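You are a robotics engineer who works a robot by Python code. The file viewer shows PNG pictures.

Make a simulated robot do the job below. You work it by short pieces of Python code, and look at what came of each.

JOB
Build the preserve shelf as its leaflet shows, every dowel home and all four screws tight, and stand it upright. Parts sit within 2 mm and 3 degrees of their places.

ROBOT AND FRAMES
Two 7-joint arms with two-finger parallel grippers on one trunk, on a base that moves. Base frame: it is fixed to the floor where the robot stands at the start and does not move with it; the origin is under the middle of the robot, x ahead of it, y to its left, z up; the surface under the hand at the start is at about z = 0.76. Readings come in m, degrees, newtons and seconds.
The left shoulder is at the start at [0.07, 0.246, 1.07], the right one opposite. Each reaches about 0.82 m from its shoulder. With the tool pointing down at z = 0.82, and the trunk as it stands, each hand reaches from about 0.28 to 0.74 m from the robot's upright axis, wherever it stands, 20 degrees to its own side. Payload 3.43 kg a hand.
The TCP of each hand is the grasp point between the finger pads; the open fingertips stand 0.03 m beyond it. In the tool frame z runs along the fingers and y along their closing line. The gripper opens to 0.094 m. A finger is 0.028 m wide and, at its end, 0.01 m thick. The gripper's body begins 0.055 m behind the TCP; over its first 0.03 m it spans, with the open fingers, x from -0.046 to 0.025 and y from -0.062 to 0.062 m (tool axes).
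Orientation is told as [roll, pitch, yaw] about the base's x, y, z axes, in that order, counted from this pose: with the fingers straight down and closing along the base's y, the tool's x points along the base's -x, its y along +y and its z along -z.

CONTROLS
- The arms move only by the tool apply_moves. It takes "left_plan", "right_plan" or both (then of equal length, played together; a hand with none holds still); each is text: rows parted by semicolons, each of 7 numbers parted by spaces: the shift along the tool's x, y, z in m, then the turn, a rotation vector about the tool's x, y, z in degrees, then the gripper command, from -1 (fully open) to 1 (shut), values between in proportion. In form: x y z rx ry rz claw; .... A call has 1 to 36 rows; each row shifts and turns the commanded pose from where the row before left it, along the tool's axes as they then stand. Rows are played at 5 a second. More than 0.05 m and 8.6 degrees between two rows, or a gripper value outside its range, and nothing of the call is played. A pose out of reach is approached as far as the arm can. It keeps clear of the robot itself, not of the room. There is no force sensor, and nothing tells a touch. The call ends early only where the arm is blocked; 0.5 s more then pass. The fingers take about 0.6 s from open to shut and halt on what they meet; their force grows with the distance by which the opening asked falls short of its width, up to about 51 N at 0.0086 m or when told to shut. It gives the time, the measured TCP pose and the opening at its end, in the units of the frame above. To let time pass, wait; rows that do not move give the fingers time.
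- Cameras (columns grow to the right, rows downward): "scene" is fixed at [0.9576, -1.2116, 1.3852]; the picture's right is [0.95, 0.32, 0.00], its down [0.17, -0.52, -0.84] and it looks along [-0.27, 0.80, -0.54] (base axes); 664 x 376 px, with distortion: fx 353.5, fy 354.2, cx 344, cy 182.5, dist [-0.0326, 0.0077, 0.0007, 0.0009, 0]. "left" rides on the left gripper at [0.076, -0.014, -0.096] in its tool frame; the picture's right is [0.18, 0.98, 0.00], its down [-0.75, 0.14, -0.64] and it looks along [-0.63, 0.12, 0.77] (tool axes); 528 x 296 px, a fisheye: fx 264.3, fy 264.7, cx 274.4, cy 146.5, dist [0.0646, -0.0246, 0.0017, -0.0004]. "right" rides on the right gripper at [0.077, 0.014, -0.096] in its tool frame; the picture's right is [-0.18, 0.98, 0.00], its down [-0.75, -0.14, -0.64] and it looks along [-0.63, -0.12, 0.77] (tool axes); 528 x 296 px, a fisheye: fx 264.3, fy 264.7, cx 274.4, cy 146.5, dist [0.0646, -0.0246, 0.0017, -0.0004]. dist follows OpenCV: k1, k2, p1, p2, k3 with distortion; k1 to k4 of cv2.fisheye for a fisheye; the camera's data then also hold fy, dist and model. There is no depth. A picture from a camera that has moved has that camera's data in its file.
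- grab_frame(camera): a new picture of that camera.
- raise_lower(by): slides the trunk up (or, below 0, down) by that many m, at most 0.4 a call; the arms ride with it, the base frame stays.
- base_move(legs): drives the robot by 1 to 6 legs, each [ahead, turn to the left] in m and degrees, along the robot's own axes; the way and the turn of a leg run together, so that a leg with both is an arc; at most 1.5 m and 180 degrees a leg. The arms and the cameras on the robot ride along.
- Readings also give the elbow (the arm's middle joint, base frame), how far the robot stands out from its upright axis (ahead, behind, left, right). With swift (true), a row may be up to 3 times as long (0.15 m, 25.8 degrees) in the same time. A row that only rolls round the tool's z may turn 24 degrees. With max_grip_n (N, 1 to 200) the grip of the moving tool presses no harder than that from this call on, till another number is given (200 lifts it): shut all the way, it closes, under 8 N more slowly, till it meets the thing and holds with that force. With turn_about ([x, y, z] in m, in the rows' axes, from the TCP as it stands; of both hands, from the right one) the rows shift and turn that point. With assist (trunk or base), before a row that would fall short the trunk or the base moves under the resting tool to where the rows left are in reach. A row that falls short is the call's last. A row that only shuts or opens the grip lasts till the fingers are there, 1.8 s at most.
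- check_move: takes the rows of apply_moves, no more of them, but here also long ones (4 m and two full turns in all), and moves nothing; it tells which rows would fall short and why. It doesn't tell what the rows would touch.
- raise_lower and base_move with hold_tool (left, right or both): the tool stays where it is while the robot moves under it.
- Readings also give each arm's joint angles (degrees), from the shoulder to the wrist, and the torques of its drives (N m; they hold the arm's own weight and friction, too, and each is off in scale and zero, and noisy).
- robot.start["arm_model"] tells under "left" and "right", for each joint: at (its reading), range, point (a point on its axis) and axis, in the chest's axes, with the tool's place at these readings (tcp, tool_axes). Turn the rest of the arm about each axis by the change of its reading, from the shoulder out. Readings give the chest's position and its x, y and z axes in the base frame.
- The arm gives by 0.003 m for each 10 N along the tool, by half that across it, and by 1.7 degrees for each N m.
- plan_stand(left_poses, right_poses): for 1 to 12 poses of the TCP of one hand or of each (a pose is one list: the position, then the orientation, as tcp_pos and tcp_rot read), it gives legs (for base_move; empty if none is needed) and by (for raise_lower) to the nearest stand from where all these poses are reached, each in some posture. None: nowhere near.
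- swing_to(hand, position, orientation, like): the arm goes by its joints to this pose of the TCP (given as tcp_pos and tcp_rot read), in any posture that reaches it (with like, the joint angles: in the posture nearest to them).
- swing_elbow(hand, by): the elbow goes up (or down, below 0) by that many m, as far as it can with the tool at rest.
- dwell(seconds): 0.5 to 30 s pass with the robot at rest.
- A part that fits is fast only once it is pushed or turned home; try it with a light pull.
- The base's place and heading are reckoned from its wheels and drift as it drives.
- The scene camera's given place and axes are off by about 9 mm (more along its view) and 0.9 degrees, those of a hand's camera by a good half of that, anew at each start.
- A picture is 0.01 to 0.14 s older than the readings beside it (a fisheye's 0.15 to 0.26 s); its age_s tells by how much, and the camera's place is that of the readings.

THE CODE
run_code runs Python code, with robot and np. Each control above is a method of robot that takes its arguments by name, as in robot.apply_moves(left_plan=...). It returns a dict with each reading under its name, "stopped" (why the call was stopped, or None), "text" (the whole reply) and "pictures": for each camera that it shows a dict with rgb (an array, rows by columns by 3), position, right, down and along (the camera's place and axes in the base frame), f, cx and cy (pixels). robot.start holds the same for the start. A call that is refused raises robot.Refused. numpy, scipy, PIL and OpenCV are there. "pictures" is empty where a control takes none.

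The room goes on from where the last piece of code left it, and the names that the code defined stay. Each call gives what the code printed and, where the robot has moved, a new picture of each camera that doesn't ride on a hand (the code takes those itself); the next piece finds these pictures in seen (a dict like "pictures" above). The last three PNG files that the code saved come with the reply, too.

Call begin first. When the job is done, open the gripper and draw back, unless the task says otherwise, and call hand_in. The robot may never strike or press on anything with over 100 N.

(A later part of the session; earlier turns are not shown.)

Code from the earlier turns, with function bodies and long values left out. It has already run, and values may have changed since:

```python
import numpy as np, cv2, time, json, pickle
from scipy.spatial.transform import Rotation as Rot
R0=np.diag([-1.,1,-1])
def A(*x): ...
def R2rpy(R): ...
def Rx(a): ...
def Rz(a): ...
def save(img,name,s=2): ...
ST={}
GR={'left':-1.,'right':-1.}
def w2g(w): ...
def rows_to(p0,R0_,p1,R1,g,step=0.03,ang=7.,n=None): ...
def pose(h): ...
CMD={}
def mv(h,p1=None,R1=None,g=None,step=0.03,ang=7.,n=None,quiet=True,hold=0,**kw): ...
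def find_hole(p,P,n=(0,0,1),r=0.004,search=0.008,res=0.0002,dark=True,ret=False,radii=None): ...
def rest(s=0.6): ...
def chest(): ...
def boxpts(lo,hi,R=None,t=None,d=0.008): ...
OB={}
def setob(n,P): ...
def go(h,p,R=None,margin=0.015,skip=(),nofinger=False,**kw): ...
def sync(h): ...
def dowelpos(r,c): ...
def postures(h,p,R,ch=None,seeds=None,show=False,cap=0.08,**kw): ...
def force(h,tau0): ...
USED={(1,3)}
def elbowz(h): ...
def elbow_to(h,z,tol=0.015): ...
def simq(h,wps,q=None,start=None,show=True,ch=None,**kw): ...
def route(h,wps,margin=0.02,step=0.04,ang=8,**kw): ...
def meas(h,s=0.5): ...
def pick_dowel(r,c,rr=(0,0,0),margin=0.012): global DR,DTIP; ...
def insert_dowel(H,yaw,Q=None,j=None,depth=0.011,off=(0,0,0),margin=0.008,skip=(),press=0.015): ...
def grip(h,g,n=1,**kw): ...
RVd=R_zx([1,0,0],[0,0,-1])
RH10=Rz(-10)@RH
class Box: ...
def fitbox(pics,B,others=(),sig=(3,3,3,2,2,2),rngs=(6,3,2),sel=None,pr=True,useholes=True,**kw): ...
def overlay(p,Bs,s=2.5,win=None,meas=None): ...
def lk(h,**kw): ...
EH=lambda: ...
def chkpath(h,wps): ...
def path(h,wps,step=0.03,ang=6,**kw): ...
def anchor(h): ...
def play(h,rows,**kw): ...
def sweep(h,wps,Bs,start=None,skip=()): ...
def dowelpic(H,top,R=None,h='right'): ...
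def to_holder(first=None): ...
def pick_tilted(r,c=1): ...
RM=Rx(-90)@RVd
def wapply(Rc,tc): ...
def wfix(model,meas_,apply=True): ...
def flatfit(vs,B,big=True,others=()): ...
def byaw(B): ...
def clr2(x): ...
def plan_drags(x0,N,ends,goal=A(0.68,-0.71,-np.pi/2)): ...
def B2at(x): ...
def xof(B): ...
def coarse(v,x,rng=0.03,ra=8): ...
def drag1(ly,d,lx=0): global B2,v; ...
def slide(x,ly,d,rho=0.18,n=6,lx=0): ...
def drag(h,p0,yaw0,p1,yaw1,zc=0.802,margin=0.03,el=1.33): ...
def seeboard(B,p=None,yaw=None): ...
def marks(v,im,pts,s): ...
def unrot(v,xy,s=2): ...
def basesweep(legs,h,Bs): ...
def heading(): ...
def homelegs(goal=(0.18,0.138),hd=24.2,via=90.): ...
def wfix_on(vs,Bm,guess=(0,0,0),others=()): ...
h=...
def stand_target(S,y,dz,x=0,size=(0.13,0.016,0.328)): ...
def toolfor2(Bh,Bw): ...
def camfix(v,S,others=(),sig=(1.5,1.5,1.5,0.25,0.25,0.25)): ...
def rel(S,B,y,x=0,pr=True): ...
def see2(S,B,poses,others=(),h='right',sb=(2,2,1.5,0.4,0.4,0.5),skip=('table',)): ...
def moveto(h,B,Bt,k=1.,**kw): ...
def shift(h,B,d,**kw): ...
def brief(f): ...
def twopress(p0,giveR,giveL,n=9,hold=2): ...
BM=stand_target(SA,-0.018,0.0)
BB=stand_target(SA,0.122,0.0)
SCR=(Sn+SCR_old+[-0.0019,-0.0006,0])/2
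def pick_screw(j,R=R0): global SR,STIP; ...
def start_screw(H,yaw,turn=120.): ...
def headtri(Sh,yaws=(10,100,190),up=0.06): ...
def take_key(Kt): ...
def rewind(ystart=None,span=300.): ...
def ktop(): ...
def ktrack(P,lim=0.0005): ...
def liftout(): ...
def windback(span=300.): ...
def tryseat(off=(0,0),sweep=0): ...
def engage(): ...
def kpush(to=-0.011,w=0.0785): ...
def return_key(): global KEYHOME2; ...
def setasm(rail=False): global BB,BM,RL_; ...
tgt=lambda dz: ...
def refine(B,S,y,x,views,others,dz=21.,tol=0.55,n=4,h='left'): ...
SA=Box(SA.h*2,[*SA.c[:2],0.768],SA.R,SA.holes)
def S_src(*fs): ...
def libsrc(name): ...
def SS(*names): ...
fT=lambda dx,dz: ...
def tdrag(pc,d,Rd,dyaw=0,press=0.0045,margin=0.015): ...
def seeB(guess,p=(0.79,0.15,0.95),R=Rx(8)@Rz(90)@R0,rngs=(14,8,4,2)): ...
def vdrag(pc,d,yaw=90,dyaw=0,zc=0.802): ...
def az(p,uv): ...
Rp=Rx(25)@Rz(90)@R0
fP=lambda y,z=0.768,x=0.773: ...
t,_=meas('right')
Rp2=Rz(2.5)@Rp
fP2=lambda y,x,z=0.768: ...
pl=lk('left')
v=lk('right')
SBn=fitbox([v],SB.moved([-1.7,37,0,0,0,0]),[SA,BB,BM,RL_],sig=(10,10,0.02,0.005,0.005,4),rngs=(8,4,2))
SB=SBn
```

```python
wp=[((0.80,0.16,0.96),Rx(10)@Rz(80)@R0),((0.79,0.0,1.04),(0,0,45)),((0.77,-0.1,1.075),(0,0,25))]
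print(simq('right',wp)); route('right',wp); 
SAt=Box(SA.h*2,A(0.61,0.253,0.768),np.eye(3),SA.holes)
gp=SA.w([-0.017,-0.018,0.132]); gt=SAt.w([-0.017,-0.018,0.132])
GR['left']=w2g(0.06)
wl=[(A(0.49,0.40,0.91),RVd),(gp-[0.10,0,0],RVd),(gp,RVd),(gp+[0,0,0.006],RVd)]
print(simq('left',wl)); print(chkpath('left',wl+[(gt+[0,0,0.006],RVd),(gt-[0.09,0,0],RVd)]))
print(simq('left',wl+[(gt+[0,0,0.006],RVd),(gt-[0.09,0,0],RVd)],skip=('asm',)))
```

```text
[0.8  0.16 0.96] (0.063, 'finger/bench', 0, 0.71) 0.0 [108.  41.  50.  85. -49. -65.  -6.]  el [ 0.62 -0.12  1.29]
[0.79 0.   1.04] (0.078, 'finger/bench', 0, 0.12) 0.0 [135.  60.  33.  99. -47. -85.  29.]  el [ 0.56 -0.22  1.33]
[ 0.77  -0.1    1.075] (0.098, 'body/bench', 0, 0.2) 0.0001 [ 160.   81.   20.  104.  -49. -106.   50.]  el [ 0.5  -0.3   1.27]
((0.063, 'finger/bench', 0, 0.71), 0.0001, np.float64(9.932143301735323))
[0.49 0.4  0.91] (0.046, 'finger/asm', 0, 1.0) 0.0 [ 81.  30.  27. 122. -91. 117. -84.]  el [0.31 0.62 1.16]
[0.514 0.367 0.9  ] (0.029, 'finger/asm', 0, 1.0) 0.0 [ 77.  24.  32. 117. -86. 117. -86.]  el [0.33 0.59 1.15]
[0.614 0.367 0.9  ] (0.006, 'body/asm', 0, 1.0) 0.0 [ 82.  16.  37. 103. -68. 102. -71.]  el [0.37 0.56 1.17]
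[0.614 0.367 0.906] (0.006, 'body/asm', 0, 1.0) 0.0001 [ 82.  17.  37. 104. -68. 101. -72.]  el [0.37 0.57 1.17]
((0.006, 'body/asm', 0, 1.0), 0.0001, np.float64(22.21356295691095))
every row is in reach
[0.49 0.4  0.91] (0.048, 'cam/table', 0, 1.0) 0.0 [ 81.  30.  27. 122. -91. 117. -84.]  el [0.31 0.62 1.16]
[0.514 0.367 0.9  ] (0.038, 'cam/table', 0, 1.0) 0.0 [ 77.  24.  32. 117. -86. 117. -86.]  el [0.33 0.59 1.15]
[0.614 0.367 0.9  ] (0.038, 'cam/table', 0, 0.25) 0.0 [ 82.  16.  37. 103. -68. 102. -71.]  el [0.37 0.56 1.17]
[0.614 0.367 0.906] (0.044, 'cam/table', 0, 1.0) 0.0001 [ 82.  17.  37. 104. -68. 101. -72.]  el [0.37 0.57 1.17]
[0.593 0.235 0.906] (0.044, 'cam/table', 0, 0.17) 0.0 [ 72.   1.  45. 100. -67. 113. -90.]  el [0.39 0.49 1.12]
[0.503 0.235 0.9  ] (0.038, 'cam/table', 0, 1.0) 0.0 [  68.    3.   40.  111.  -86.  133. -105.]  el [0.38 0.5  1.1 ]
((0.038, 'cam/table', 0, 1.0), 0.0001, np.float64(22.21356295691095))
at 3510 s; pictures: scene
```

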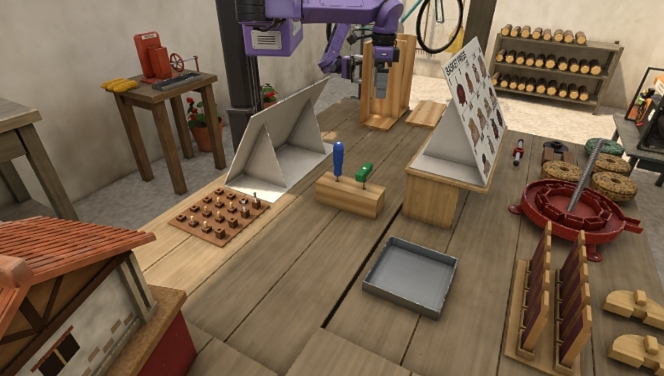

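```python
elbow_to('right',1.22)
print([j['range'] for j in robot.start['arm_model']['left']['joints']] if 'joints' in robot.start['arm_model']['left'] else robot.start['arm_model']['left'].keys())
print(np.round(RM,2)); SS('chest','ik','bodyclear','jsim','selfmotion')
c0,Rc0=chest()
for nm,p,R,dz in [('pick',A(0.745,0.60,0.768),RH10,-0.15),('pick',A(0.745,0.60,0.768),RH10,-0.1),('slot',A(0.57,0.203,1.125),Rz(10)@RM,0),('slot',A(0.57,0.203,1.125),Rz(10)@RM,-0.1),('wide',A(0.585,0.30,1.125),RM,0),('wideback',A(0.505,0.30,1.125),RM,0),('slotback',A(0.505,0.19,1.125),Rz(10)@RM,0)]:
    print(nm,dz); postures('left',p,R,ch=(c0+[0,0,dz],Rc0),show=3,skip=('asm','sideB','other'))
```

```text
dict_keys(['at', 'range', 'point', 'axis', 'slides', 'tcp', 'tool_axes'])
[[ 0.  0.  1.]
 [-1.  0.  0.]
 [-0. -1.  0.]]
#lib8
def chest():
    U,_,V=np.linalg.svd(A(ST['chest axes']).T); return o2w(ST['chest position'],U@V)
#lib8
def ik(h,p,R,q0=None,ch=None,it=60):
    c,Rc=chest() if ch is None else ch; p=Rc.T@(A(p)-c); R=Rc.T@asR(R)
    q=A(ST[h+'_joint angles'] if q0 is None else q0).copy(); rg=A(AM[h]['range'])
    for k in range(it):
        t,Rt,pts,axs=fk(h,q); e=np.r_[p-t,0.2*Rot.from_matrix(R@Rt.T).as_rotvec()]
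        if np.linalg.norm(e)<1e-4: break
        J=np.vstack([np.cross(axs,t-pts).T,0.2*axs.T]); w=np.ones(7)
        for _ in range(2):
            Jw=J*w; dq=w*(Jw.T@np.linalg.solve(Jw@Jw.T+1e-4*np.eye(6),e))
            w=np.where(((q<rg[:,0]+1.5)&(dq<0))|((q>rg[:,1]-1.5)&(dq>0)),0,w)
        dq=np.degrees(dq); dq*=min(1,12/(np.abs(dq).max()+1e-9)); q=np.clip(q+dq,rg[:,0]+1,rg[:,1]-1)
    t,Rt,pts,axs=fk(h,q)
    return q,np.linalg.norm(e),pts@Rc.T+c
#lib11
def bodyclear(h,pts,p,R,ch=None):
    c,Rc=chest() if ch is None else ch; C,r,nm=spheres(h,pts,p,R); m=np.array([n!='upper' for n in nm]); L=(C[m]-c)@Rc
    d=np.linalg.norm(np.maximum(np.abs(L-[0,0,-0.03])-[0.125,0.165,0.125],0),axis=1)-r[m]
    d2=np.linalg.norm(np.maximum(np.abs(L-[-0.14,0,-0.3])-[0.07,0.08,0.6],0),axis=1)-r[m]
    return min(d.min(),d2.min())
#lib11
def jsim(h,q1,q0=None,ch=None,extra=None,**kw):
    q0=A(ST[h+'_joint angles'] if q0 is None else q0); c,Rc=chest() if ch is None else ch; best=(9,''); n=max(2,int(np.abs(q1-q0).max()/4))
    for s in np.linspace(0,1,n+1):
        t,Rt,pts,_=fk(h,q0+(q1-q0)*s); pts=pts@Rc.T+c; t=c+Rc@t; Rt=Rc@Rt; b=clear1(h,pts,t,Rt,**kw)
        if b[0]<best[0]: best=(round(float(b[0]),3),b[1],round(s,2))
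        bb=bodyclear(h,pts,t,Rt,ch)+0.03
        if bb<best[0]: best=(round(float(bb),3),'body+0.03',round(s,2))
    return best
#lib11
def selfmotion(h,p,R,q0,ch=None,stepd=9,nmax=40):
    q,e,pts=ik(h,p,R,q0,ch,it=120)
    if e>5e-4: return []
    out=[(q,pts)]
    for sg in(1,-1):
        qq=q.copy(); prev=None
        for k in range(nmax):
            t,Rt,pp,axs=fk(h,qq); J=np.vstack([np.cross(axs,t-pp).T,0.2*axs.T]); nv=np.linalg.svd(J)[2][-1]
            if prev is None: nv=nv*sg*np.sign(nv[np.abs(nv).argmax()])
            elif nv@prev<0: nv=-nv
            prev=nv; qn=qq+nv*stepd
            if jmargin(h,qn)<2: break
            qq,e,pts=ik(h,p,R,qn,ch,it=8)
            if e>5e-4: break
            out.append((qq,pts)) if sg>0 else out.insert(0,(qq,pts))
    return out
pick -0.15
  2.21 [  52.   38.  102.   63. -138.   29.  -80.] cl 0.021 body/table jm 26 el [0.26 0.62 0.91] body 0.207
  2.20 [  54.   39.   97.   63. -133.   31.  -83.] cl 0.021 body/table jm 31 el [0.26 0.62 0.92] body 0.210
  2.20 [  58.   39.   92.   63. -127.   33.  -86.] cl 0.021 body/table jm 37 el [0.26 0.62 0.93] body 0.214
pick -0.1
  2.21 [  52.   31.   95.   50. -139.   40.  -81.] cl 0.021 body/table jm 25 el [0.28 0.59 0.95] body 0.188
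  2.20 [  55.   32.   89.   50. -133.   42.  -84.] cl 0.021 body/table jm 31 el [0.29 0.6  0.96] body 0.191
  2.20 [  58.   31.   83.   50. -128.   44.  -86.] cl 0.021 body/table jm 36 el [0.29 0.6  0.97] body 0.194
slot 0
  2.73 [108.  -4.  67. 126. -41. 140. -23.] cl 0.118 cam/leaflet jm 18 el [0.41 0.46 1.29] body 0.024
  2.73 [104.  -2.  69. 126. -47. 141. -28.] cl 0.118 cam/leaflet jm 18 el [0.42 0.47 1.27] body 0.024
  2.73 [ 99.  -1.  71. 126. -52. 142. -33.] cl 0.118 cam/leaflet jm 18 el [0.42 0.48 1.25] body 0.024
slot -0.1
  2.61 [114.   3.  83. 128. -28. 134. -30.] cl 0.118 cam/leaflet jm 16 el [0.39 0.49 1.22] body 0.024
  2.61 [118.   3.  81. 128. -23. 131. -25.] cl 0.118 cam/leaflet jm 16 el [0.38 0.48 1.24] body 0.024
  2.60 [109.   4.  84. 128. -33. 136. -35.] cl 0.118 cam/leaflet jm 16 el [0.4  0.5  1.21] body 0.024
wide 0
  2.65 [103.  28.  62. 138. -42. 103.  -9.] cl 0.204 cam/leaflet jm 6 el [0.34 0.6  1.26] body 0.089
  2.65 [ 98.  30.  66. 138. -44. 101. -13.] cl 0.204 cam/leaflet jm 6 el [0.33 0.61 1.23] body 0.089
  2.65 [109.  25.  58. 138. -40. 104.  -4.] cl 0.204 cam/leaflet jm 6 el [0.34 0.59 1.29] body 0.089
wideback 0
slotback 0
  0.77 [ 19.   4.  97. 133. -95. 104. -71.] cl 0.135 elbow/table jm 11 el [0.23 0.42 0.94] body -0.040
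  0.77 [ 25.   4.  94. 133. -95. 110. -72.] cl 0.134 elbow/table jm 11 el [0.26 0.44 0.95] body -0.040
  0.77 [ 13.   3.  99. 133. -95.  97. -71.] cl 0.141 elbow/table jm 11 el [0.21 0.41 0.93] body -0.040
at 3512 s; pictures: scene
```

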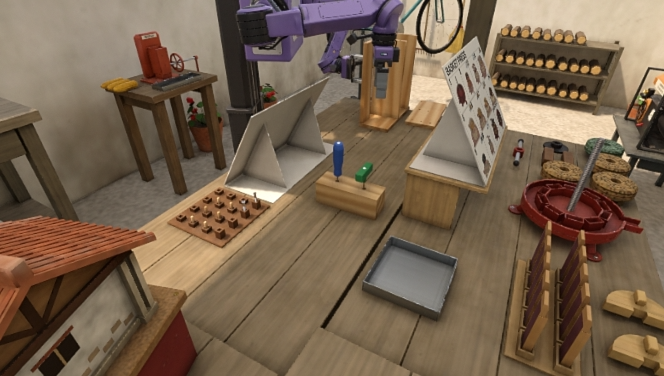

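```python
def best_post(h,p,R,seeds,ch=None,**kw):
    S=postures(h,p,R,ch=ch,seeds=seeds,skip=('asm','sideB','other'))
    if not S: return 'none'
    s=S[0]; return 'j4 %.0f j6 %.0f jm %.0f body %.3f cl %.3f'%(s[1][3],s[1][5],s[3],s[5],s[2][0])
sl=[[100,10,60,120,-45,110,-20],[75,5,40,105,-70,110,-80]]; sr=[[100,40,50,90,-50,-70,0],list(ST['right_joint angles'])]
for cx,cy,yw in [(0.69,0.19,0),(0.68,0.19,-15),(0.66,0.21,-20),(0.70,0.17,-20)]:
    S_=Box(SA.h*2,A(cx,cy,0.768),Rz(yw)); print('==',cx,cy,yw,'clear B %.3f leaflet %.3f'%(OB['sideB'].query(S_.pts())[0].min(),OB['leaflet'].query(S_.pts())[0].min()))
    for nm,l,R in [('grip',(-0.017,-0.018,0.132),RVd),('gripback',(-0.107,-0.018,0.132),RVd),('slot',(-0.04,-0.05,0.36),Rz(13)@RM),('slotback',(-0.105,-0.065,0.36),Rz(13)@RM),('wide',(-0.02,0.03,0.36),RM),('wideback',(-0.105,0.03,0.36),RM)]:
        print(' L',nm,best_post('left',S_.w(l),S_.R@R,sl))
    for nm,l,y_ in [('far dowel',(0.04,0.122,0.39),60),('rail',(-0.057,-0.128,0.39),60),('key',(0,0.122,0.5),130)]:
        print(' R',nm,best_post('right',S_.w(l),Rz(y_)@R0,sr))
```

```text
== 0.69 0.19 0 clear B 0.015 leaflet 0.086
 L grip j4 81 j6 74 jm 25 body 0.089 cl 0.038
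 L gripback j4 97 j6 43 jm 26 body 0.083 cl 0.038
 L slot j4 100 j6 122 jm 13 body 0.069 cl 0.081
 L slotback j4 109 j6 130 jm 12 body 0.004 cl 0.072
 L wide j4 114 j6 97 jm 30 body 0.133 cl 0.139
 L wideback j4 130 j6 117 jm 14 body 0.056 cl 0.142
 R far dowel j4 68 j6 -124 jm 40 body 0.191 cl 0.164
 R rail j4 125 j6 -114 jm 19 body 0.204 cl 0.120
 R key j4 63 j6 -135 jm 29 body 0.165 cl 0.192
== 0.68 0.19 -15 clear B 0.023 leaflet 0.090
 L grip j4 89 j6 78 jm 26 body 0.149 cl 0.038
 L gripback j4 106 j6 100 jm 27 body 0.130 cl 0.038
 L slot j4 115 j6 106 jm 25 body 0.070 cl 0.096
 L slotback j4 126 j6 126 jm 18 body 0.011 cl 0.118
 L wide j4 118 j6 72 jm 26 body 0.160 cl 0.161
 L wideback j4 136 j6 83 jm 8 body 0.094 cl 0.189
 R far dowel j4 66 j6 -125 jm 39 body 0.194 cl 0.163
 R rail j4 131 j6 -107 jm 13 body 0.160 cl 0.119
 R key j4 58 j6 -137 jm 27 body 0.165 cl 0.191
== 0.66 0.21 -20 clear B 0.011 leaflet 0.105
 L grip j4 96 j6 80 jm 28 body 0.167 cl 0.038
 L gripback j4 112 j6 100 jm 29 body 0.131 cl 0.038
 L slot j4 124 j6 104 jm 20 body 0.067 cl 0.119
 L slotback j4 136 j6 121 jm 8 body 0.010 cl 0.152
 L wide j4 123 j6 69 jm 21 body 0.164 cl 0.187
 L wideback j4 140 j6 80 jm 4 body 0.103 cl 0.226
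 R far dowel j4 65 j6 -125 jm 39 body 0.191 cl 0.164
 R rail j4 133 j6 -104 jm 11 body 0.130 cl 0.128
 R key j4 56 j6 -137 jm 27 body 0.159 cl 0.191
== 0.7 0.17 -20 clear B 0.034 leaflet 0.081
 L grip j4 84 j6 65 jm 27 body 0.140 cl 0.038
 L gripback j4 103 j6 89 jm 28 body 0.145 cl 0.038
 L slot j4 112 j6 95 jm 25 body 0.088 cl 0.093
 L slotback j4 124 j6 114 jm 20 body 0.030 cl 0.112
 L wide j4 112 j6 62 jm 32 body 0.184 cl 0.157
 L wideback j4 131 j6 73 jm 13 body 0.123 cl 0.182
 R far dowel j4 63 j6 -126 jm 38 body 0.200 cl 0.136
 R rail j4 130 j6 -109 jm 14 body 0.172 cl 0.114
 R key j4 56 j6 -138 jm 26 body 0.170 cl 0.189
at 3512 s; pictures: none, as the robot has not moved
```

```python
SAt=Box(SA.h*2,A(0.70,0.172,0.768),Rz(-18),SA.holes)
route('left',[(A(0.49,0.40,0.91),RVd),(gp-[0.10,0,0],RVd)]); anchor('left')
pl=lk('left'); 
SAn=fitbox([pl],SA,[BB,BM,RL_],sig=(3,3,0.02,0.005,0.005,1),rngs=(4,2),useholes=False); print(SAn)
BMn=fitbox([pl],BM,[BB,SA,RL_],sig=(3,3,0.02,0.2,0.2,1),rngs=(4,2),useholes=False); print(BMn,BM)
save(overlay(pl,[SA,BB,BM,RL_],s=2),'a.png',1); print(ST['left_width'])
Hh=[b.inv(gp,RVd) for b in (SA,BB,BM,RL_)]
tg=toolfor2(Hh[0],SAt); up=A(0,0,0.008)
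wl=[(gp+up,RVd),(gp+up+[0,-0.12,0],RVd),(tg[0]+up,tg[1])]
sweep('left',wl,Hh,start=(gp,RVd),skip=('asm','table')); print(simq('left',[(gp,RVd)]+wl,skip=('asm',))); print(chkpath('left',[(gp,RVd)]+wl))
```

```text
fit dx [0. 0. 0. 0. 0. 0.] sd [3.   3.   0.02 0.   0.   1.  ] n 0 holes 0 med -1.00
Box c=[630.9 384.7 768. ] mm R=[ 0.   -0.   -0.08]
fit dx [-0.73 -0.49  0.   -0.05  0.03  0.09] sd [0.68 1.1  0.02 0.06 0.2  0.94] n 65 holes 0 med 0.09
Box c=[630.2 366.2 940. ] mm R=[-0.05  0.03  0.  ] Box c=[630.9 366.7 940. ] mm R=[ 0.   -0.   -0.08]
0.0598
  held: {'sideB': 0.025, 'z': 0.008}
  held: {'leaflet': 0.102, 'sideB': 0.026, 'z': 0.008}
  held: {'leaflet': 0.07, 'sideB': 0.0, 'z': 0.008}
[0.614 0.367 0.9  ] (0.038, 'cam/table', 0, 0.5) 0.0 [ 84.  16.  36. 105. -67. 102. -72.]  el [0.37 0.57 1.17]
[0.614 0.367 0.908] (0.046, 'cam/table', 0, 1.0) 0.0 [ 85.  17.  36. 107. -67. 102. -72.]  el [0.37 0.57 1.17]
[0.614 0.247 0.908] (0.046, 'cam/table', 0, 0.2) 0.0 [ 77.   2.  45. 100. -63. 110. -86.]  el [0.4  0.5  1.13]
[0.678 0.16  0.908] (0.046, 'cam/table', 0, 0.2) 0.0 [ 76.  -7.  47.  84. -57.  79. -67.]  el [0.41 0.45 1.13]
((0.038, 'cam/table', 0, 0.5), 0, np.float64(16.081157513015064))
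every row is in reach
at 3517 s; pictures: scene, a.png
```

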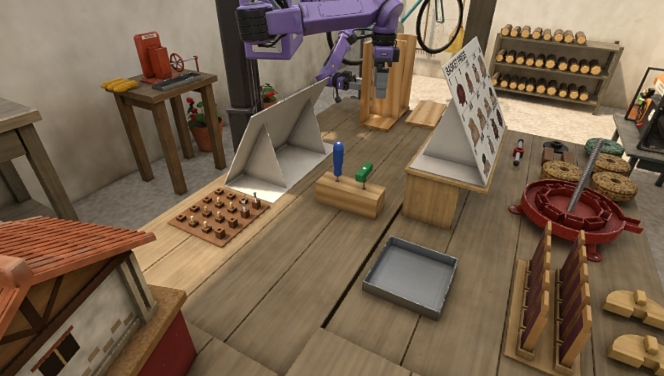

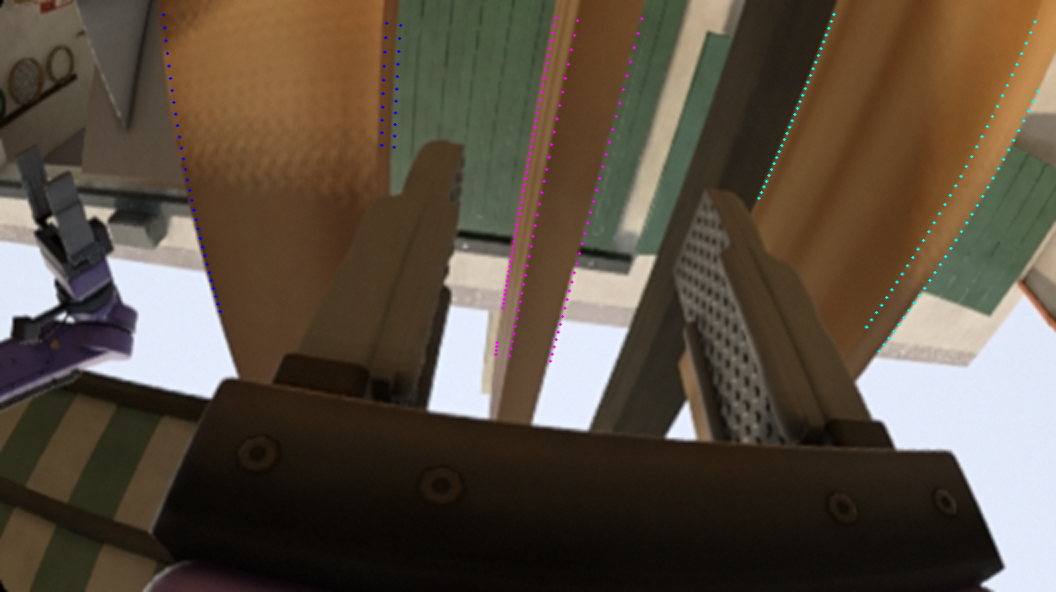

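```python
def tfor(x,y,yw,z=0.776): return toolfor2(Hh[0],Box(SA.h*2,A(x,y,z),Rz(yw)))
wl=[(gp+up,RVd),tfor(0.632,0.22,0),tfor(0.665,0.178,-8),tfor(0.70,0.172,-18)]
sweep('left',wl,Hh,start=(gp,RVd),skip=('asm','table')); print(simq('left',[(gp,RVd)]+wl,skip=('asm',),show=False)); print(chkpath('left',[(gp,RVd)]+wl))
go('left',gp-[0.0007,0.0003,0],step=0.015,margin=0.004); rest(0.5)
print(grip('left',1,3,max_grip_n=200)); t,Rt=meas('left'); print(np.round((t-CMD['left'][0])*1e3,1))
Hh=[b.inv(t,Rt) for b in (SA,BB,BM,RL_)]
```

```text
held: {'sideB': 0.025, 'z': 0.008}
  held: {'leaflet': 0.063, 'sideB': 0.026, 'z': 0.008}
  held: {'leaflet': 0.054, 'sideB': 0.015, 'z': 0.008}
  held: {'leaflet': 0.059, 'sideB': 0.034, 'z': 0.008}
((0.038, 'cam/table', 0, 0.5), 0, np.float64(15.163090926142697))
every row is in reach
0.02
[ 0.3 -0.2 -0.1]
at 3521 s; pictures: scene
```

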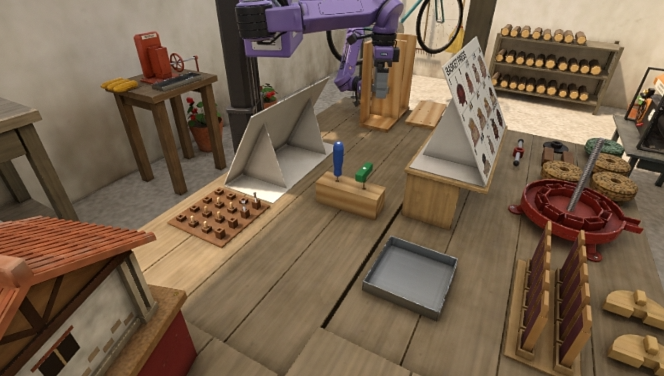

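```python
print(ST['left_width']); print(grip('left',1,2)); pl=lk('left',free=False); print(ST['left_width'])
save(overlay(pl,[SA,BB,BM,RL_],s=2),'a.png',1)
```

```text
0.02
0.02
0.02
at 3523 s; pictures: scene, a.png
```

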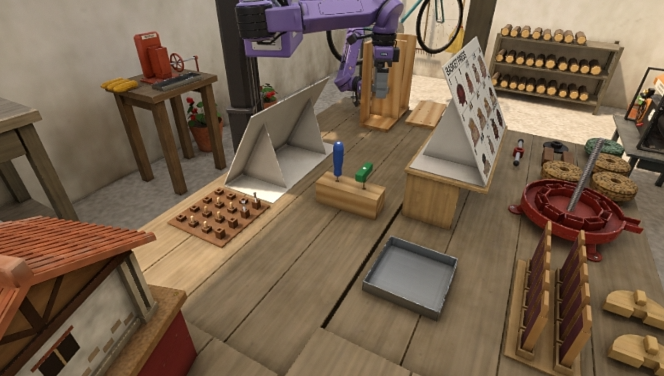

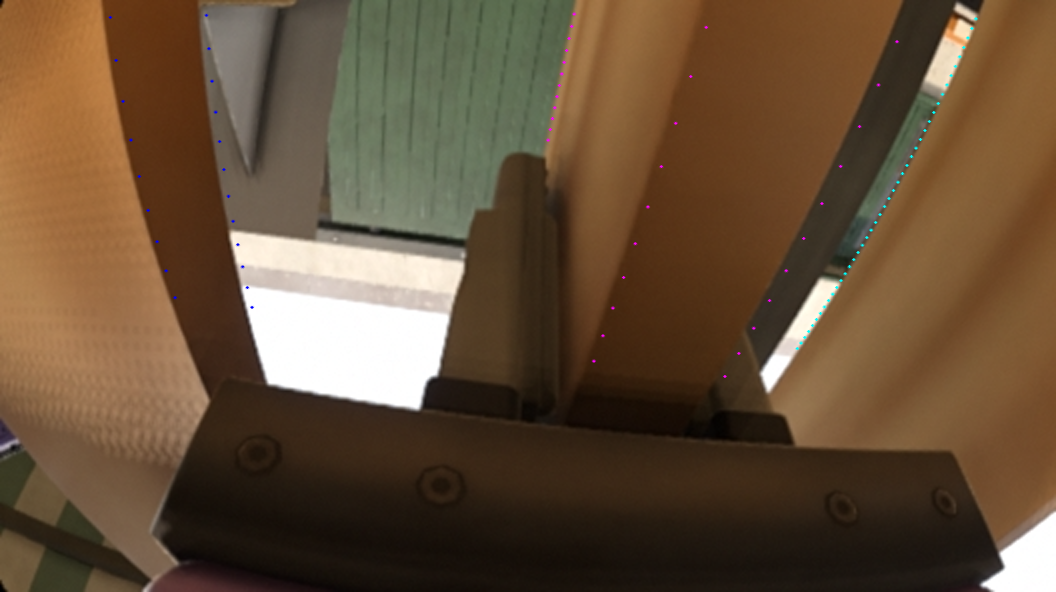

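```python
def walk(o,nm,d=0):
    if isinstance(o,dict):
        if 'rgb' in o and o.get('cam')=='left' and 'w' in o:
            if o['w']<0.03: print(nm,o['w'],np.round(o['tcp'][0],3),np.round(R2rpy(o['tcp'][1])))
        elif d<2:
            for k,v in list(o.items()): walk(v,nm+'/'+str(k),d+1)
    elif isinstance(o,(list,tuple)) and d<2 and len(o)<50:
        for i,v in enumerate(o): walk(v,nm+'[%d]'%i,d+1)
for k,v in list(globals().items()):
    if not k.startswith('_'): walk(v,k)
print(ST['text'])
save(cv2.resize(pl['rgb'][60:230,220:400],None,fx=6,fy=6,interpolation=cv2.INTER_CUBIC)*1.0*1.5,'a.png',1)
```

```text
pl 0.02 [0.614 0.366 0.899] [-175.  -90.  176.]
v4 0.0201 [ 0.265 -0.683  0.779] [-90.   0.  10.]
v5 0.0201 [ 0.264 -0.683  0.818] [-90.   0.  10.]
vl 0.0201 [0.584 0.351 1.07 ] [ -0.  80. 180.]
clock: 3522.2
left_tcp_pos: [0.6546, 0.2689, 0.8994]
left_tcp_rot: [-176.0, -89.6, 167.2]
left_width: 0.02
left_joint angles: [82.2, 15.7, 36.1, 103.5, -68.6, 102.7, -71.4]
left_joint torques: [14.13, 0.58, 7.31, 2.51, 0.09, -0.17, 0.19]
left_elbow: [0.4423, 0.5038, 1.1647]
right_tcp_pos: [0.7379, -0.2161, 1.0758]
right_tcp_rot: [0.3, 0.0, 16.2]
right_width: 0.0936
right_joint angles: [129.5, 86.1, 55.0, 104.0, -48.3, -114.7, 54.3]
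right_joint torques: [9.04, -8.5, 9.51, -0.85, -0.17, 0.01, 0.06]
right_elbow: [0.4378, -0.3708, 1.24]
left joints allow a turn about the tool's z of: [120.0, -250.0]
trunk travel left (down, up): [-0.807, 0.033]
robot x, y, heading: [0.1896, 0.1132, 15.1]
stands out: [0.526, 0.272, 0.377, 0.595]
chest position: [0.1893, 0.1143, 1.2268]
chest axes: [[0.9651, 0.2619, -0.0001], [-0.2619, 0.9651, 0.0002], [0.0002, -0.0002, 1.0]]
at 3523 s; pictures: a.png
```

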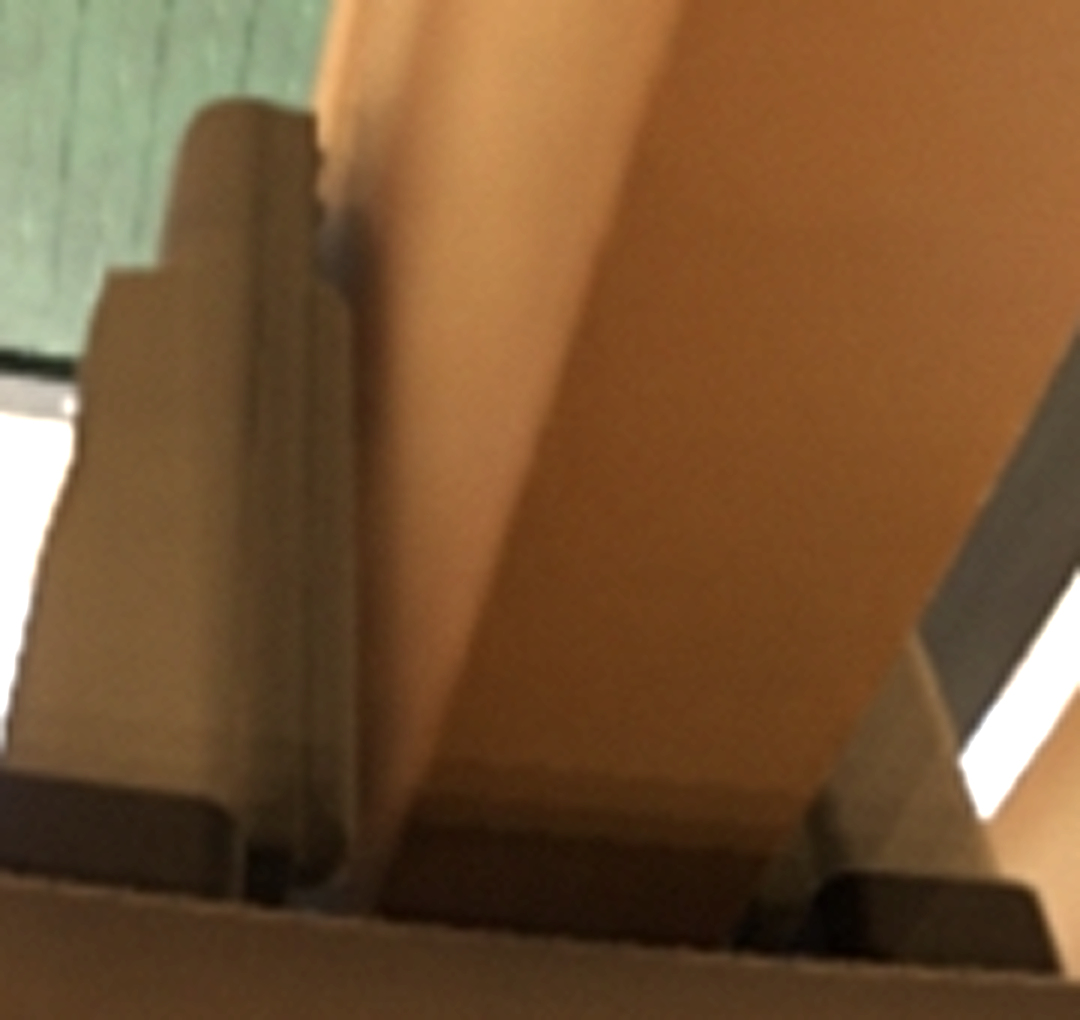

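```python
tau=A(ST['left_joint torques'])
wl=[tfor(0.631,0.3847,-0.08,0.781),tfor(0.630,0.22,0,0.781),tfor(0.66,0.175,-8,0.781),tfor(0.70,0.172,-18,0.781)]
mv('left',*wl[0],step=0.004); t,Rt=meas('left'); print(np.round((t-CMD['left'][0])*1e3,1),np.round(Rot.from_matrix(Rt@CMD['left'][1].T).as_rotvec(degrees=True),1),np.round(force('left',tau),1))
path('left',wl[1:],step=0.015,ang=3); t,Rt=meas('left'); print(np.round((t-CMD['left'][0])*1e3,1),np.round(Rot.from_matrix(Rt@CMD['left'][1].T).as_rotvec(degrees=True),1))
mv('left',*tfor(0.70,0.172,-18,0.768),step=0.003); t,Rt=meas('left'); print(np.round((t-CMD['left'][0])*1e3,1),np.round(Rot.from_matrix(Rt@CMD['left'][1].T).as_rotvec(degrees=True),1))
SAo=SA; SA=Box(SA.h*2,A(0.70,0.172,0.768),Rz(-18),SA.holes); setasm(True)
pl=lk('left',free=False); save(overlay(pl,[SA,BB,BM,RL_],s=2),'a.png',1)
```

```text
[ 0.7 -0.3  0.6] [-0.4  0.2  0.1] [ -5.5   0.7 -10.4]
[0.5 0.2 0.5] [-0.   0.2 -0.2]
[ 0.3 -0.5  1.3] [ 0.1  0.  -0.1]
at 3534 s; pictures: scene, a.png
```

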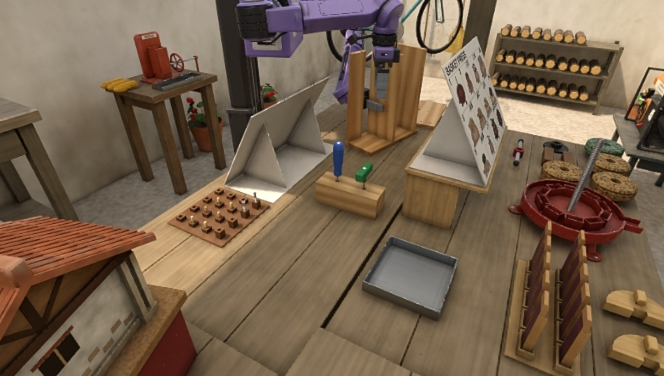

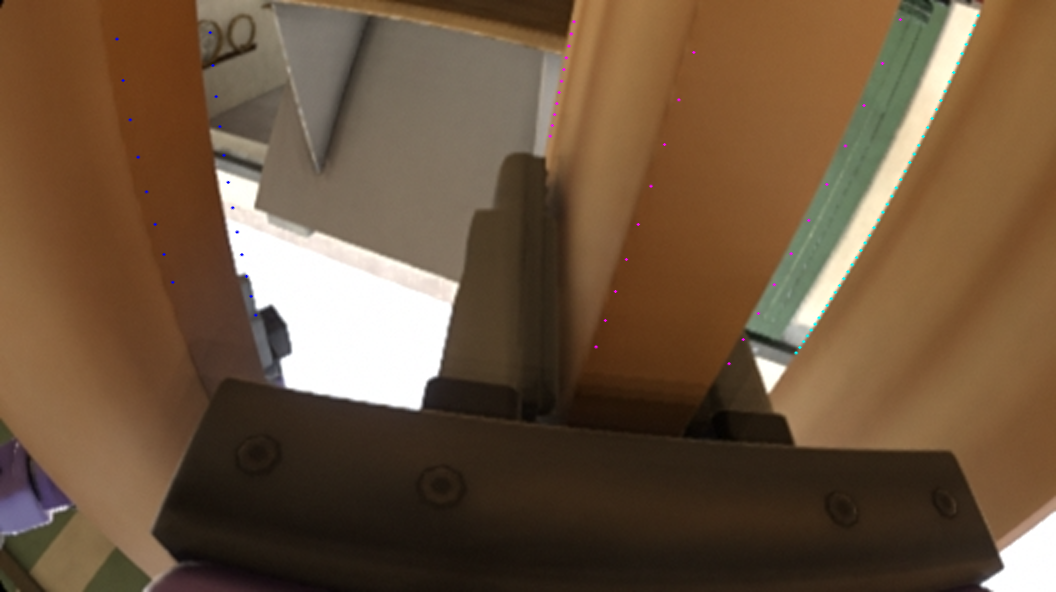

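```python
grip('left',w2g(0.055),2); Rl=CMD['left'][1]
go('left',CMD['left'][0]-Rl@A(0,0,0.11),margin=0.003,step=0.015); 
go('left',(0.52,0.33,0.92),Rz(-12)@RVd)
wp=[((0.79,-0.1,1.17),(0,0,35)),((0.73,0.02,1.24),(0,0,60),1.35),((0.70,0.12,1.22),(0,0,72))]
print(simq('right',wp))
v0=lk('right'); route('right',wp[:2]); v1=lk('right'); route('right',wp[2:]); v2=lk('right')
go('right',SA.w([0,0.11,0.44]),Rz(72)@R0); v3=lk('right')
for n,v in zip('abc',(v1,v2,v3)): save(overlay(v,[SA,BB,BM,RL_,SB],s=2),n+'.png',1)
```

```text
[ 0.79 -0.1   1.17] (0.103, 'body/bench', 0, 0.75) 0.0 [ 136.   78.   59.   94.  -33. -130.   51.]  el [ 0.52 -0.28  1.28]
[0.73 0.02 1.24] (0.114, 'body/bench', 0, 0.14) 0.0 [ 139.   64.   64.  101.  -18. -133.   48.] [ 148.   62.   53.  101.  -18. -127.   42.] el [ 0.53 -0.24  1.35]
[0.7  0.12 1.22] (0.087, 'finger/asm', 0, 1.0) 0.0 [ 139.   50.   60.  102.  -21. -115.   36.]  el [ 0.56 -0.18  1.37]
((0.087, 'finger/asm', 0, 1.0), 0, np.float64(30.52343979856866))
at 3547 s; pictures: scene, a.png, b.png, c.png
```

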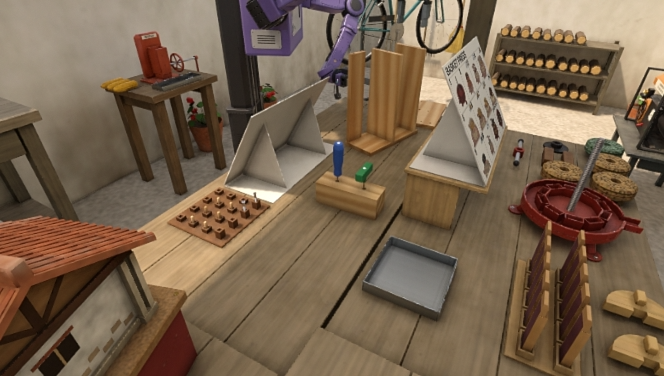

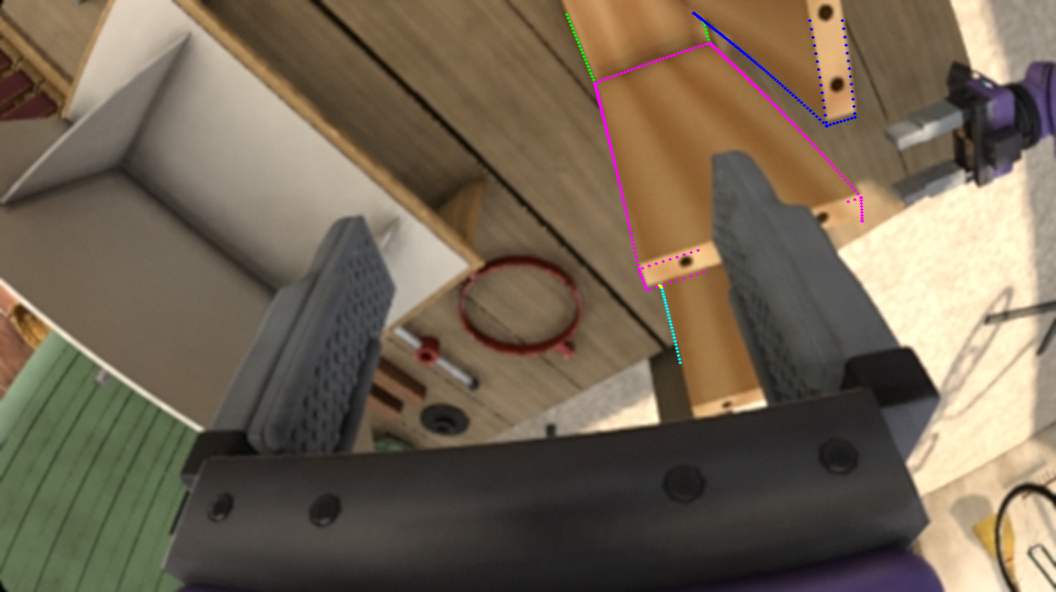

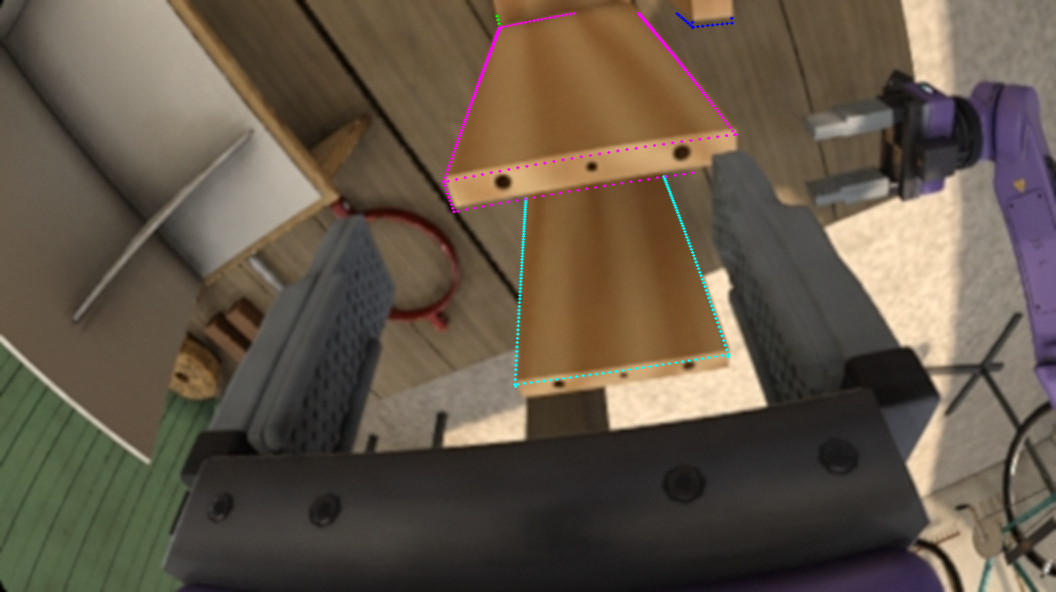

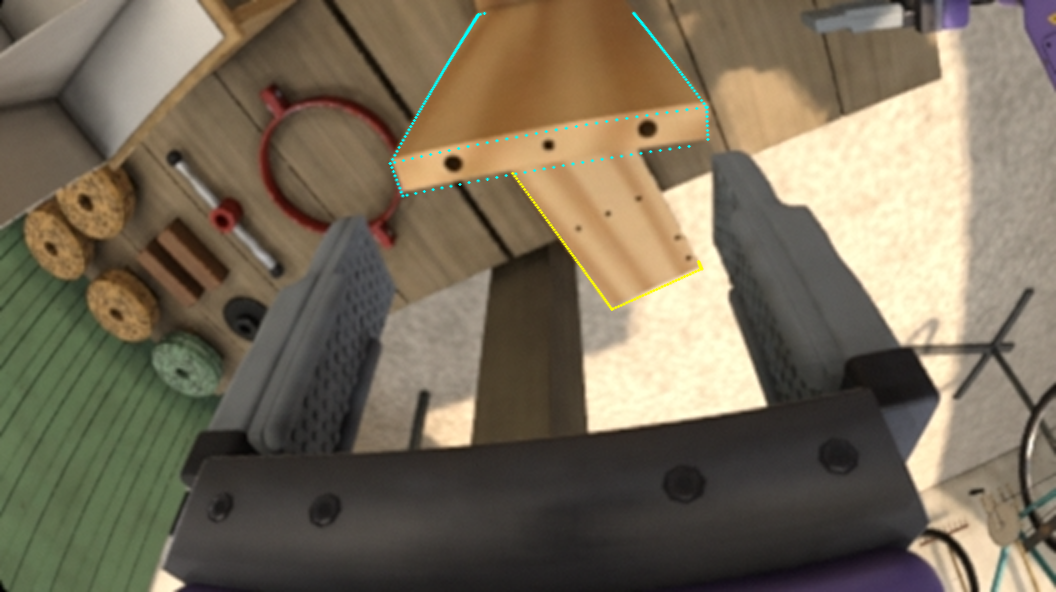

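```python
TOPH=A([[-0.04,0.122,0.336],[0.04,0.122,0.336],[-0.04,-0.018,0.336],[0.04,-0.018,0.336],[-0.057,-0.092,0.336],[-0.057,-0.128,0.336],[0,0.122,0.336],[0,-0.018,0.336]])
go('right',SA.w([-0.04,-0.10,0.44]),Rz(72)@R0); v4=lk('right')
for i,Pl in enumerate(TOPH):
    for n,v in (('v1',v1),('v2',v2),('v3',v3),('v4',v4)):
        o=find_hole(v,SA.w(Pl),r=0.004 if i<6 else 0.0027,search=0.005)
        if o and o['s']>0.25 and o['e']<0.0004: print(i,n,np.round((SA.l(o['P'])-Pl)*1e3,1),'r %.1f'%(o['r']*1e3),'dist %.2f'%np.linalg.norm(v['position']-o['P']))
print(USED,[ (rc,np.round(dowelpos(*rc),3)) for rc in [(2,2),(2,3),(2,4),(3,2),(3,3),(3,4)]],SCR)
SS('dowelpos')
```

```text
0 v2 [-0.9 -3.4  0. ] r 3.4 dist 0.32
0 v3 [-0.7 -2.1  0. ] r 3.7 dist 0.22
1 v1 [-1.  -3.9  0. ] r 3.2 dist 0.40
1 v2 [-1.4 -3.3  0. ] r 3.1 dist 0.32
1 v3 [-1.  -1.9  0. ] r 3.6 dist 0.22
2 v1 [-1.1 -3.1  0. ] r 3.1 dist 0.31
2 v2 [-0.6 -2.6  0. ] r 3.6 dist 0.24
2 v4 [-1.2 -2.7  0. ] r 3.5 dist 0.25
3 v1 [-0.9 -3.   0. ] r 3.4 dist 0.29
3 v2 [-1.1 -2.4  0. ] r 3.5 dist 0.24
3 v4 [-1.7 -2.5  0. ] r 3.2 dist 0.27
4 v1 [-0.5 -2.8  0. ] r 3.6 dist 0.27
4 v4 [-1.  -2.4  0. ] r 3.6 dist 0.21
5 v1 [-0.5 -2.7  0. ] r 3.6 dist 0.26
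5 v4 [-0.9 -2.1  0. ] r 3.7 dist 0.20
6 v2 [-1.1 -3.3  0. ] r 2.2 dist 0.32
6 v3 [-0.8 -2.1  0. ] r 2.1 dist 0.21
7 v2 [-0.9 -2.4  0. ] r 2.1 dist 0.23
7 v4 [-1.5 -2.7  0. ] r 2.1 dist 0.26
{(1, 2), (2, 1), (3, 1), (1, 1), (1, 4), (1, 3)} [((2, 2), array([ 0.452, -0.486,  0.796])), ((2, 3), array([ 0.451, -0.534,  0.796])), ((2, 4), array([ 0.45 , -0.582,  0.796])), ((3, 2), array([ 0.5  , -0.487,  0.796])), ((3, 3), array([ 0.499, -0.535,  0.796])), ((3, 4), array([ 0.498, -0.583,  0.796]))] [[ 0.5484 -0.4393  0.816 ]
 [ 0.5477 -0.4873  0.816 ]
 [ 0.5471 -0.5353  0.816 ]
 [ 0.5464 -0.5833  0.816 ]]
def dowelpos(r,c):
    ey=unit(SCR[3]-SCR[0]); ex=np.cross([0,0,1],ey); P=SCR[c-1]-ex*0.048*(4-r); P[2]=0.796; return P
at 3550 s; pictures: scene
```

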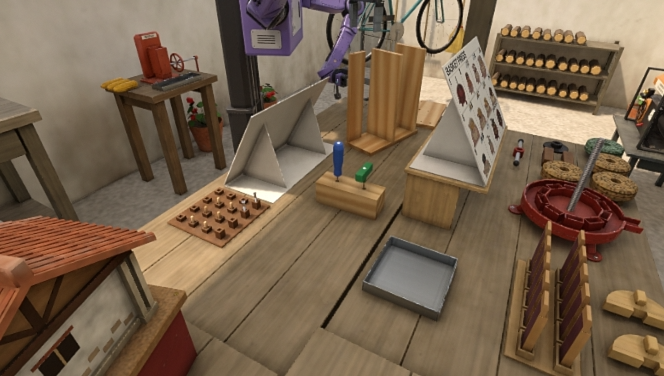

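```python
SA=Box(SA.h*2,SA.w([-0.0009,-0.0018,0]),SA.R,SA.holes); setasm(True)
T0=((0.73,0.02,1.24),(0,0,60),1.35)
OUT3=[T0,((0.77,-0.13,1.16),(0,0,30),1.27),((0.73,-0.3,1.085),(0,0,10),1.25),((0.6,-0.52,1.07),(0,0,0),1.31),((0.48,-0.56,0.93),(0,0,0))]
BACK3=[((0.48,-0.56,0.93),(0,0,0),1.29),((0.6,-0.52,1.07),(0,0,0),1.28),((0.73,-0.3,1.10),(0,0,10),1.22),((0.77,-0.13,1.18),(0,0,30),1.27),T0]
print(simq('right',OUT3+BACK3))
route('right',OUT3); anchor('right')
im=pick_dowel(3,2); save(im,'a.png',1)
```

```text
[0.73 0.02 1.24] (0.081, 'finger/asm', 0, 0.2) 0.0 [ 140.   65.   62.  101.  -19. -131.   46.] [ 147.   63.   54.  101.  -19. -127.   42.] el [ 0.53 -0.24  1.35]
[ 0.77 -0.13  1.16] (0.121, 'body/bench', 0, 1.0) 0.0 [ 151.   85.   45.   99.  -35. -133.   56.] [ 164.   84.   30.   99.  -35. -129.   54.] el [ 0.49 -0.3   1.27]
[ 0.73  -0.3    1.085] (0.07, 'elbow/leaflet', 0, 0.88) 0.0001 [ 156.  116.   54.   97.  -40. -163.   71.] [  79.  109.  104.   97.  -48. -115.   40.] el [ 0.4  -0.34  1.25]
[ 0.6  -0.52  1.07] (0.084, 'finger/leaflet', 0, 0.91) 0.0 [  87.  126.   95.   75.  -51. -113.   11.] [ 60. 127.  98.  75. -40. -95.  -0.] el [ 0.32 -0.34  1.31]
[ 0.48 -0.56  0.93] (0.075, 'finger/leaflet', 0, 0.38) 0.0 [ 77. 134.  68.  74. -50. -75. -21.]  el [ 0.27 -0.34  1.26]
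[ 0.48 -0.56  0.93] (0.098, 'finger/leaflet', 0, 1.0) 0.0 [ 77. 134.  68.  74. -50. -75. -21.] [ 65. 130.  67.  74. -40. -66. -28.] el [ 0.3  -0.34  1.29]
[ 0.6  -0.52  1.07] (0.075, 'finger/leaflet', 0, 0.62) 0.0 [ 47. 128.  99.  75. -32. -87.  -7.] [  73.  126.   97.   75.  -46. -103.    5.] el [ 0.32 -0.34  1.28]
[ 0.73 -0.3   1.1 ] (0.084, 'finger/leaflet', 0, 0.09) 0.0 [  62.  111.  118.   96.  -44. -110.   37.] [ 101.  108.   91.   96.  -47. -128.   48.] el [ 0.4  -0.34  1.22]
[ 0.77 -0.13  1.18] (0.114, 'finger/driver', 0, 0.12) 0.0 [ 101.   85.  100.   98.  -29. -144.   65.] [ 153.   84.   45.   98.  -31. -136.   58.] el [ 0.5  -0.3   1.27]
[0.73 0.02 1.24] (0.127, 'finger/asm', 0, 0.86) 0.0 [ 147.   63.   54.  101.  -19. -126.   42.] [ 147.   63.   54.  101.  -19. -126.   42.] el [ 0.53 -0.24  1.35]
((0.07, 'elbow/leaflet', 0, 0.88), 0.0001, np.float64(1.0975712990096724))
dowel 3 2 width 0.0062
tip in tool [ 1.   0.1 49.2]
at 3571 s; pictures: scene, a.png
```

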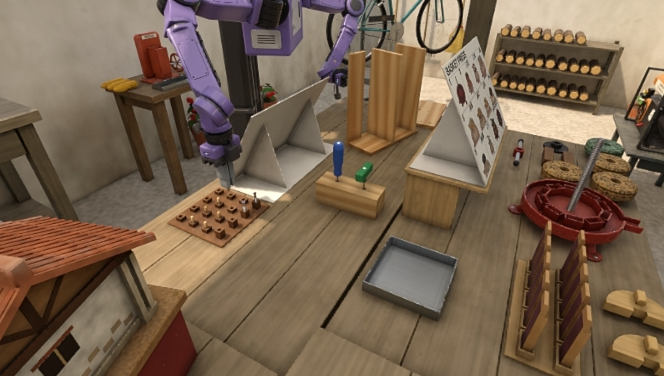

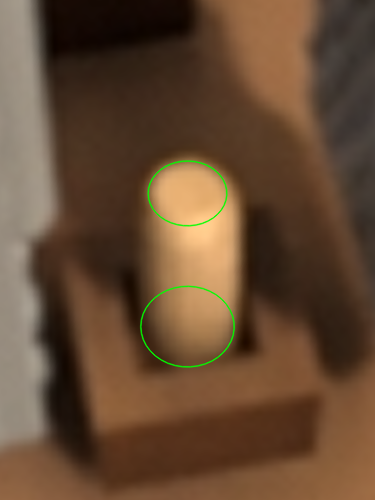

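```python
route('right',BACK3); H=SA.w(TOPH[1]); print(ST['right_joint angles'])
go('right',H+[0,0,0.115],Rz(72)@R0); anchor('right'); print(ST['right_joint angles'],elbowz('right'))
Hk,im=insert_dowel(H,72,depth=0.012,press=0.005,skip=('asm',))
save(np.hstack([cv2.resize(im,(560,560)),cv2.resize(dowelpic(Hk,0.015),(373,560))]),'a.png',1)
```

```text
[138.1, 65.3, 64.4, 102.1, -19.5, -131.6, 47.5]
[118.6, 17.9, 70.3, 60.0, -22.3, -116.9, 30.0] 1.364143298668086
hole [-0.1  0.   0. ] r 3.7 s 1.23 e 0.06
try 0 depth 2.9 lat [-0.6  0.5]
cmd/actual depth [(12.0, np.float64(6.8)), (14.8, np.float64(8.6)), (16.0, np.float64(8.7)), (17.0, np.float64(9.3))]
at 3600 s; pictures: scene, a.png
```

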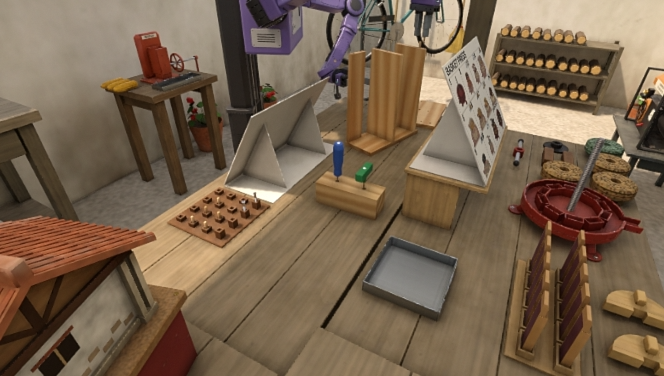

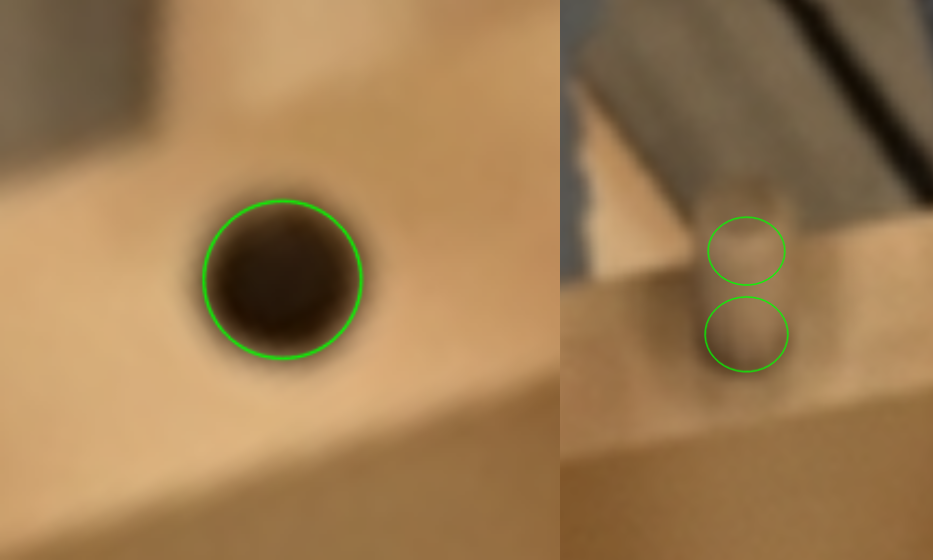

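```python
def tap2(H,top,maxg=0.0195,R=None,floor=0.006):
    R=CMD['right'][1] if R is None else R; tcp=lambda z: A(H)+[0,0,z]-R@A(0,-0.004,0.030)
    grip('right',1,2); mv('right',tcp(top+0.004),R,step=0.015); rest(0.4); tau=A(ST['right_joint torques']); z=top+0.004; h=z; log=[]; hs=[]; lat=np.zeros(3)
    while True:
        z=max(z-0.008,h-maxg) if h-z<0.009 else max(z-0.004,h-maxg); tg=tcp(z)-lat
        play('right',rows_to(*CMD['right'],tg,R,1,0.002)); CMD['right']=(tg,R)
        if ST['stopped']: sync('right'); print(log); raise RuntimeError('stopped')
        t=pose('right')[0]; h=t[2]-tcp(0)[2]; hs.append(h); e=(t-tcp(0))*[1,1,0]; lat=lat+0.6*np.clip(e,-0.002,0.002)*(np.abs(e)>0.0008)
        log.append('%.1f/%.0f/%.0fN'%(h*1e3,(h-z)*1e3,force('right',tau)[2]))
        if h<floor or (h-z>maxg-0.0012 and len(hs)>2 and hs[-3]-hs[-1]<0.0006) or len(hs)>16: break
    t,_=meas('right'); h=t[2]-tcp(0)[2]
    mv('right',tcp(h-0.002),step=0.005); t,_=meas('right'); h2=t[2]-tcp(0)[2]
    mv('right',tcp(h+0.003),step=0.005); mv('right',tcp(h+0.035)); print(' '.join(log)); print('stands out: hard %.1f light %.1f'%(h*1e3,h2*1e3)); return h2
h=tap2(Hk,0.021)
mv('right',g=w2g(0.03),n=2); save(dowelpic(Hk,h),'a.png',1); DH={1:(Hk,h)}
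```

```text
Traceback (most recent call last):
  File "code301", line 14, in <module>
    h=tap2(Hk,0.021)
  File "code301", line 3, in tap2
    grip('right',1,2); mv('right',tcp(top+0.004),R,step=0.015); rest(0.4); tau=A(ST['right_joint torques']); z=top+0.004; h=z; log=[]; hs=[]; lat=np.zeros(3)
                                                                ~~~~^^^^^
Refused: 0.4 is not a number from 0.5 to 30
at 3602 s; pictures: scene
```

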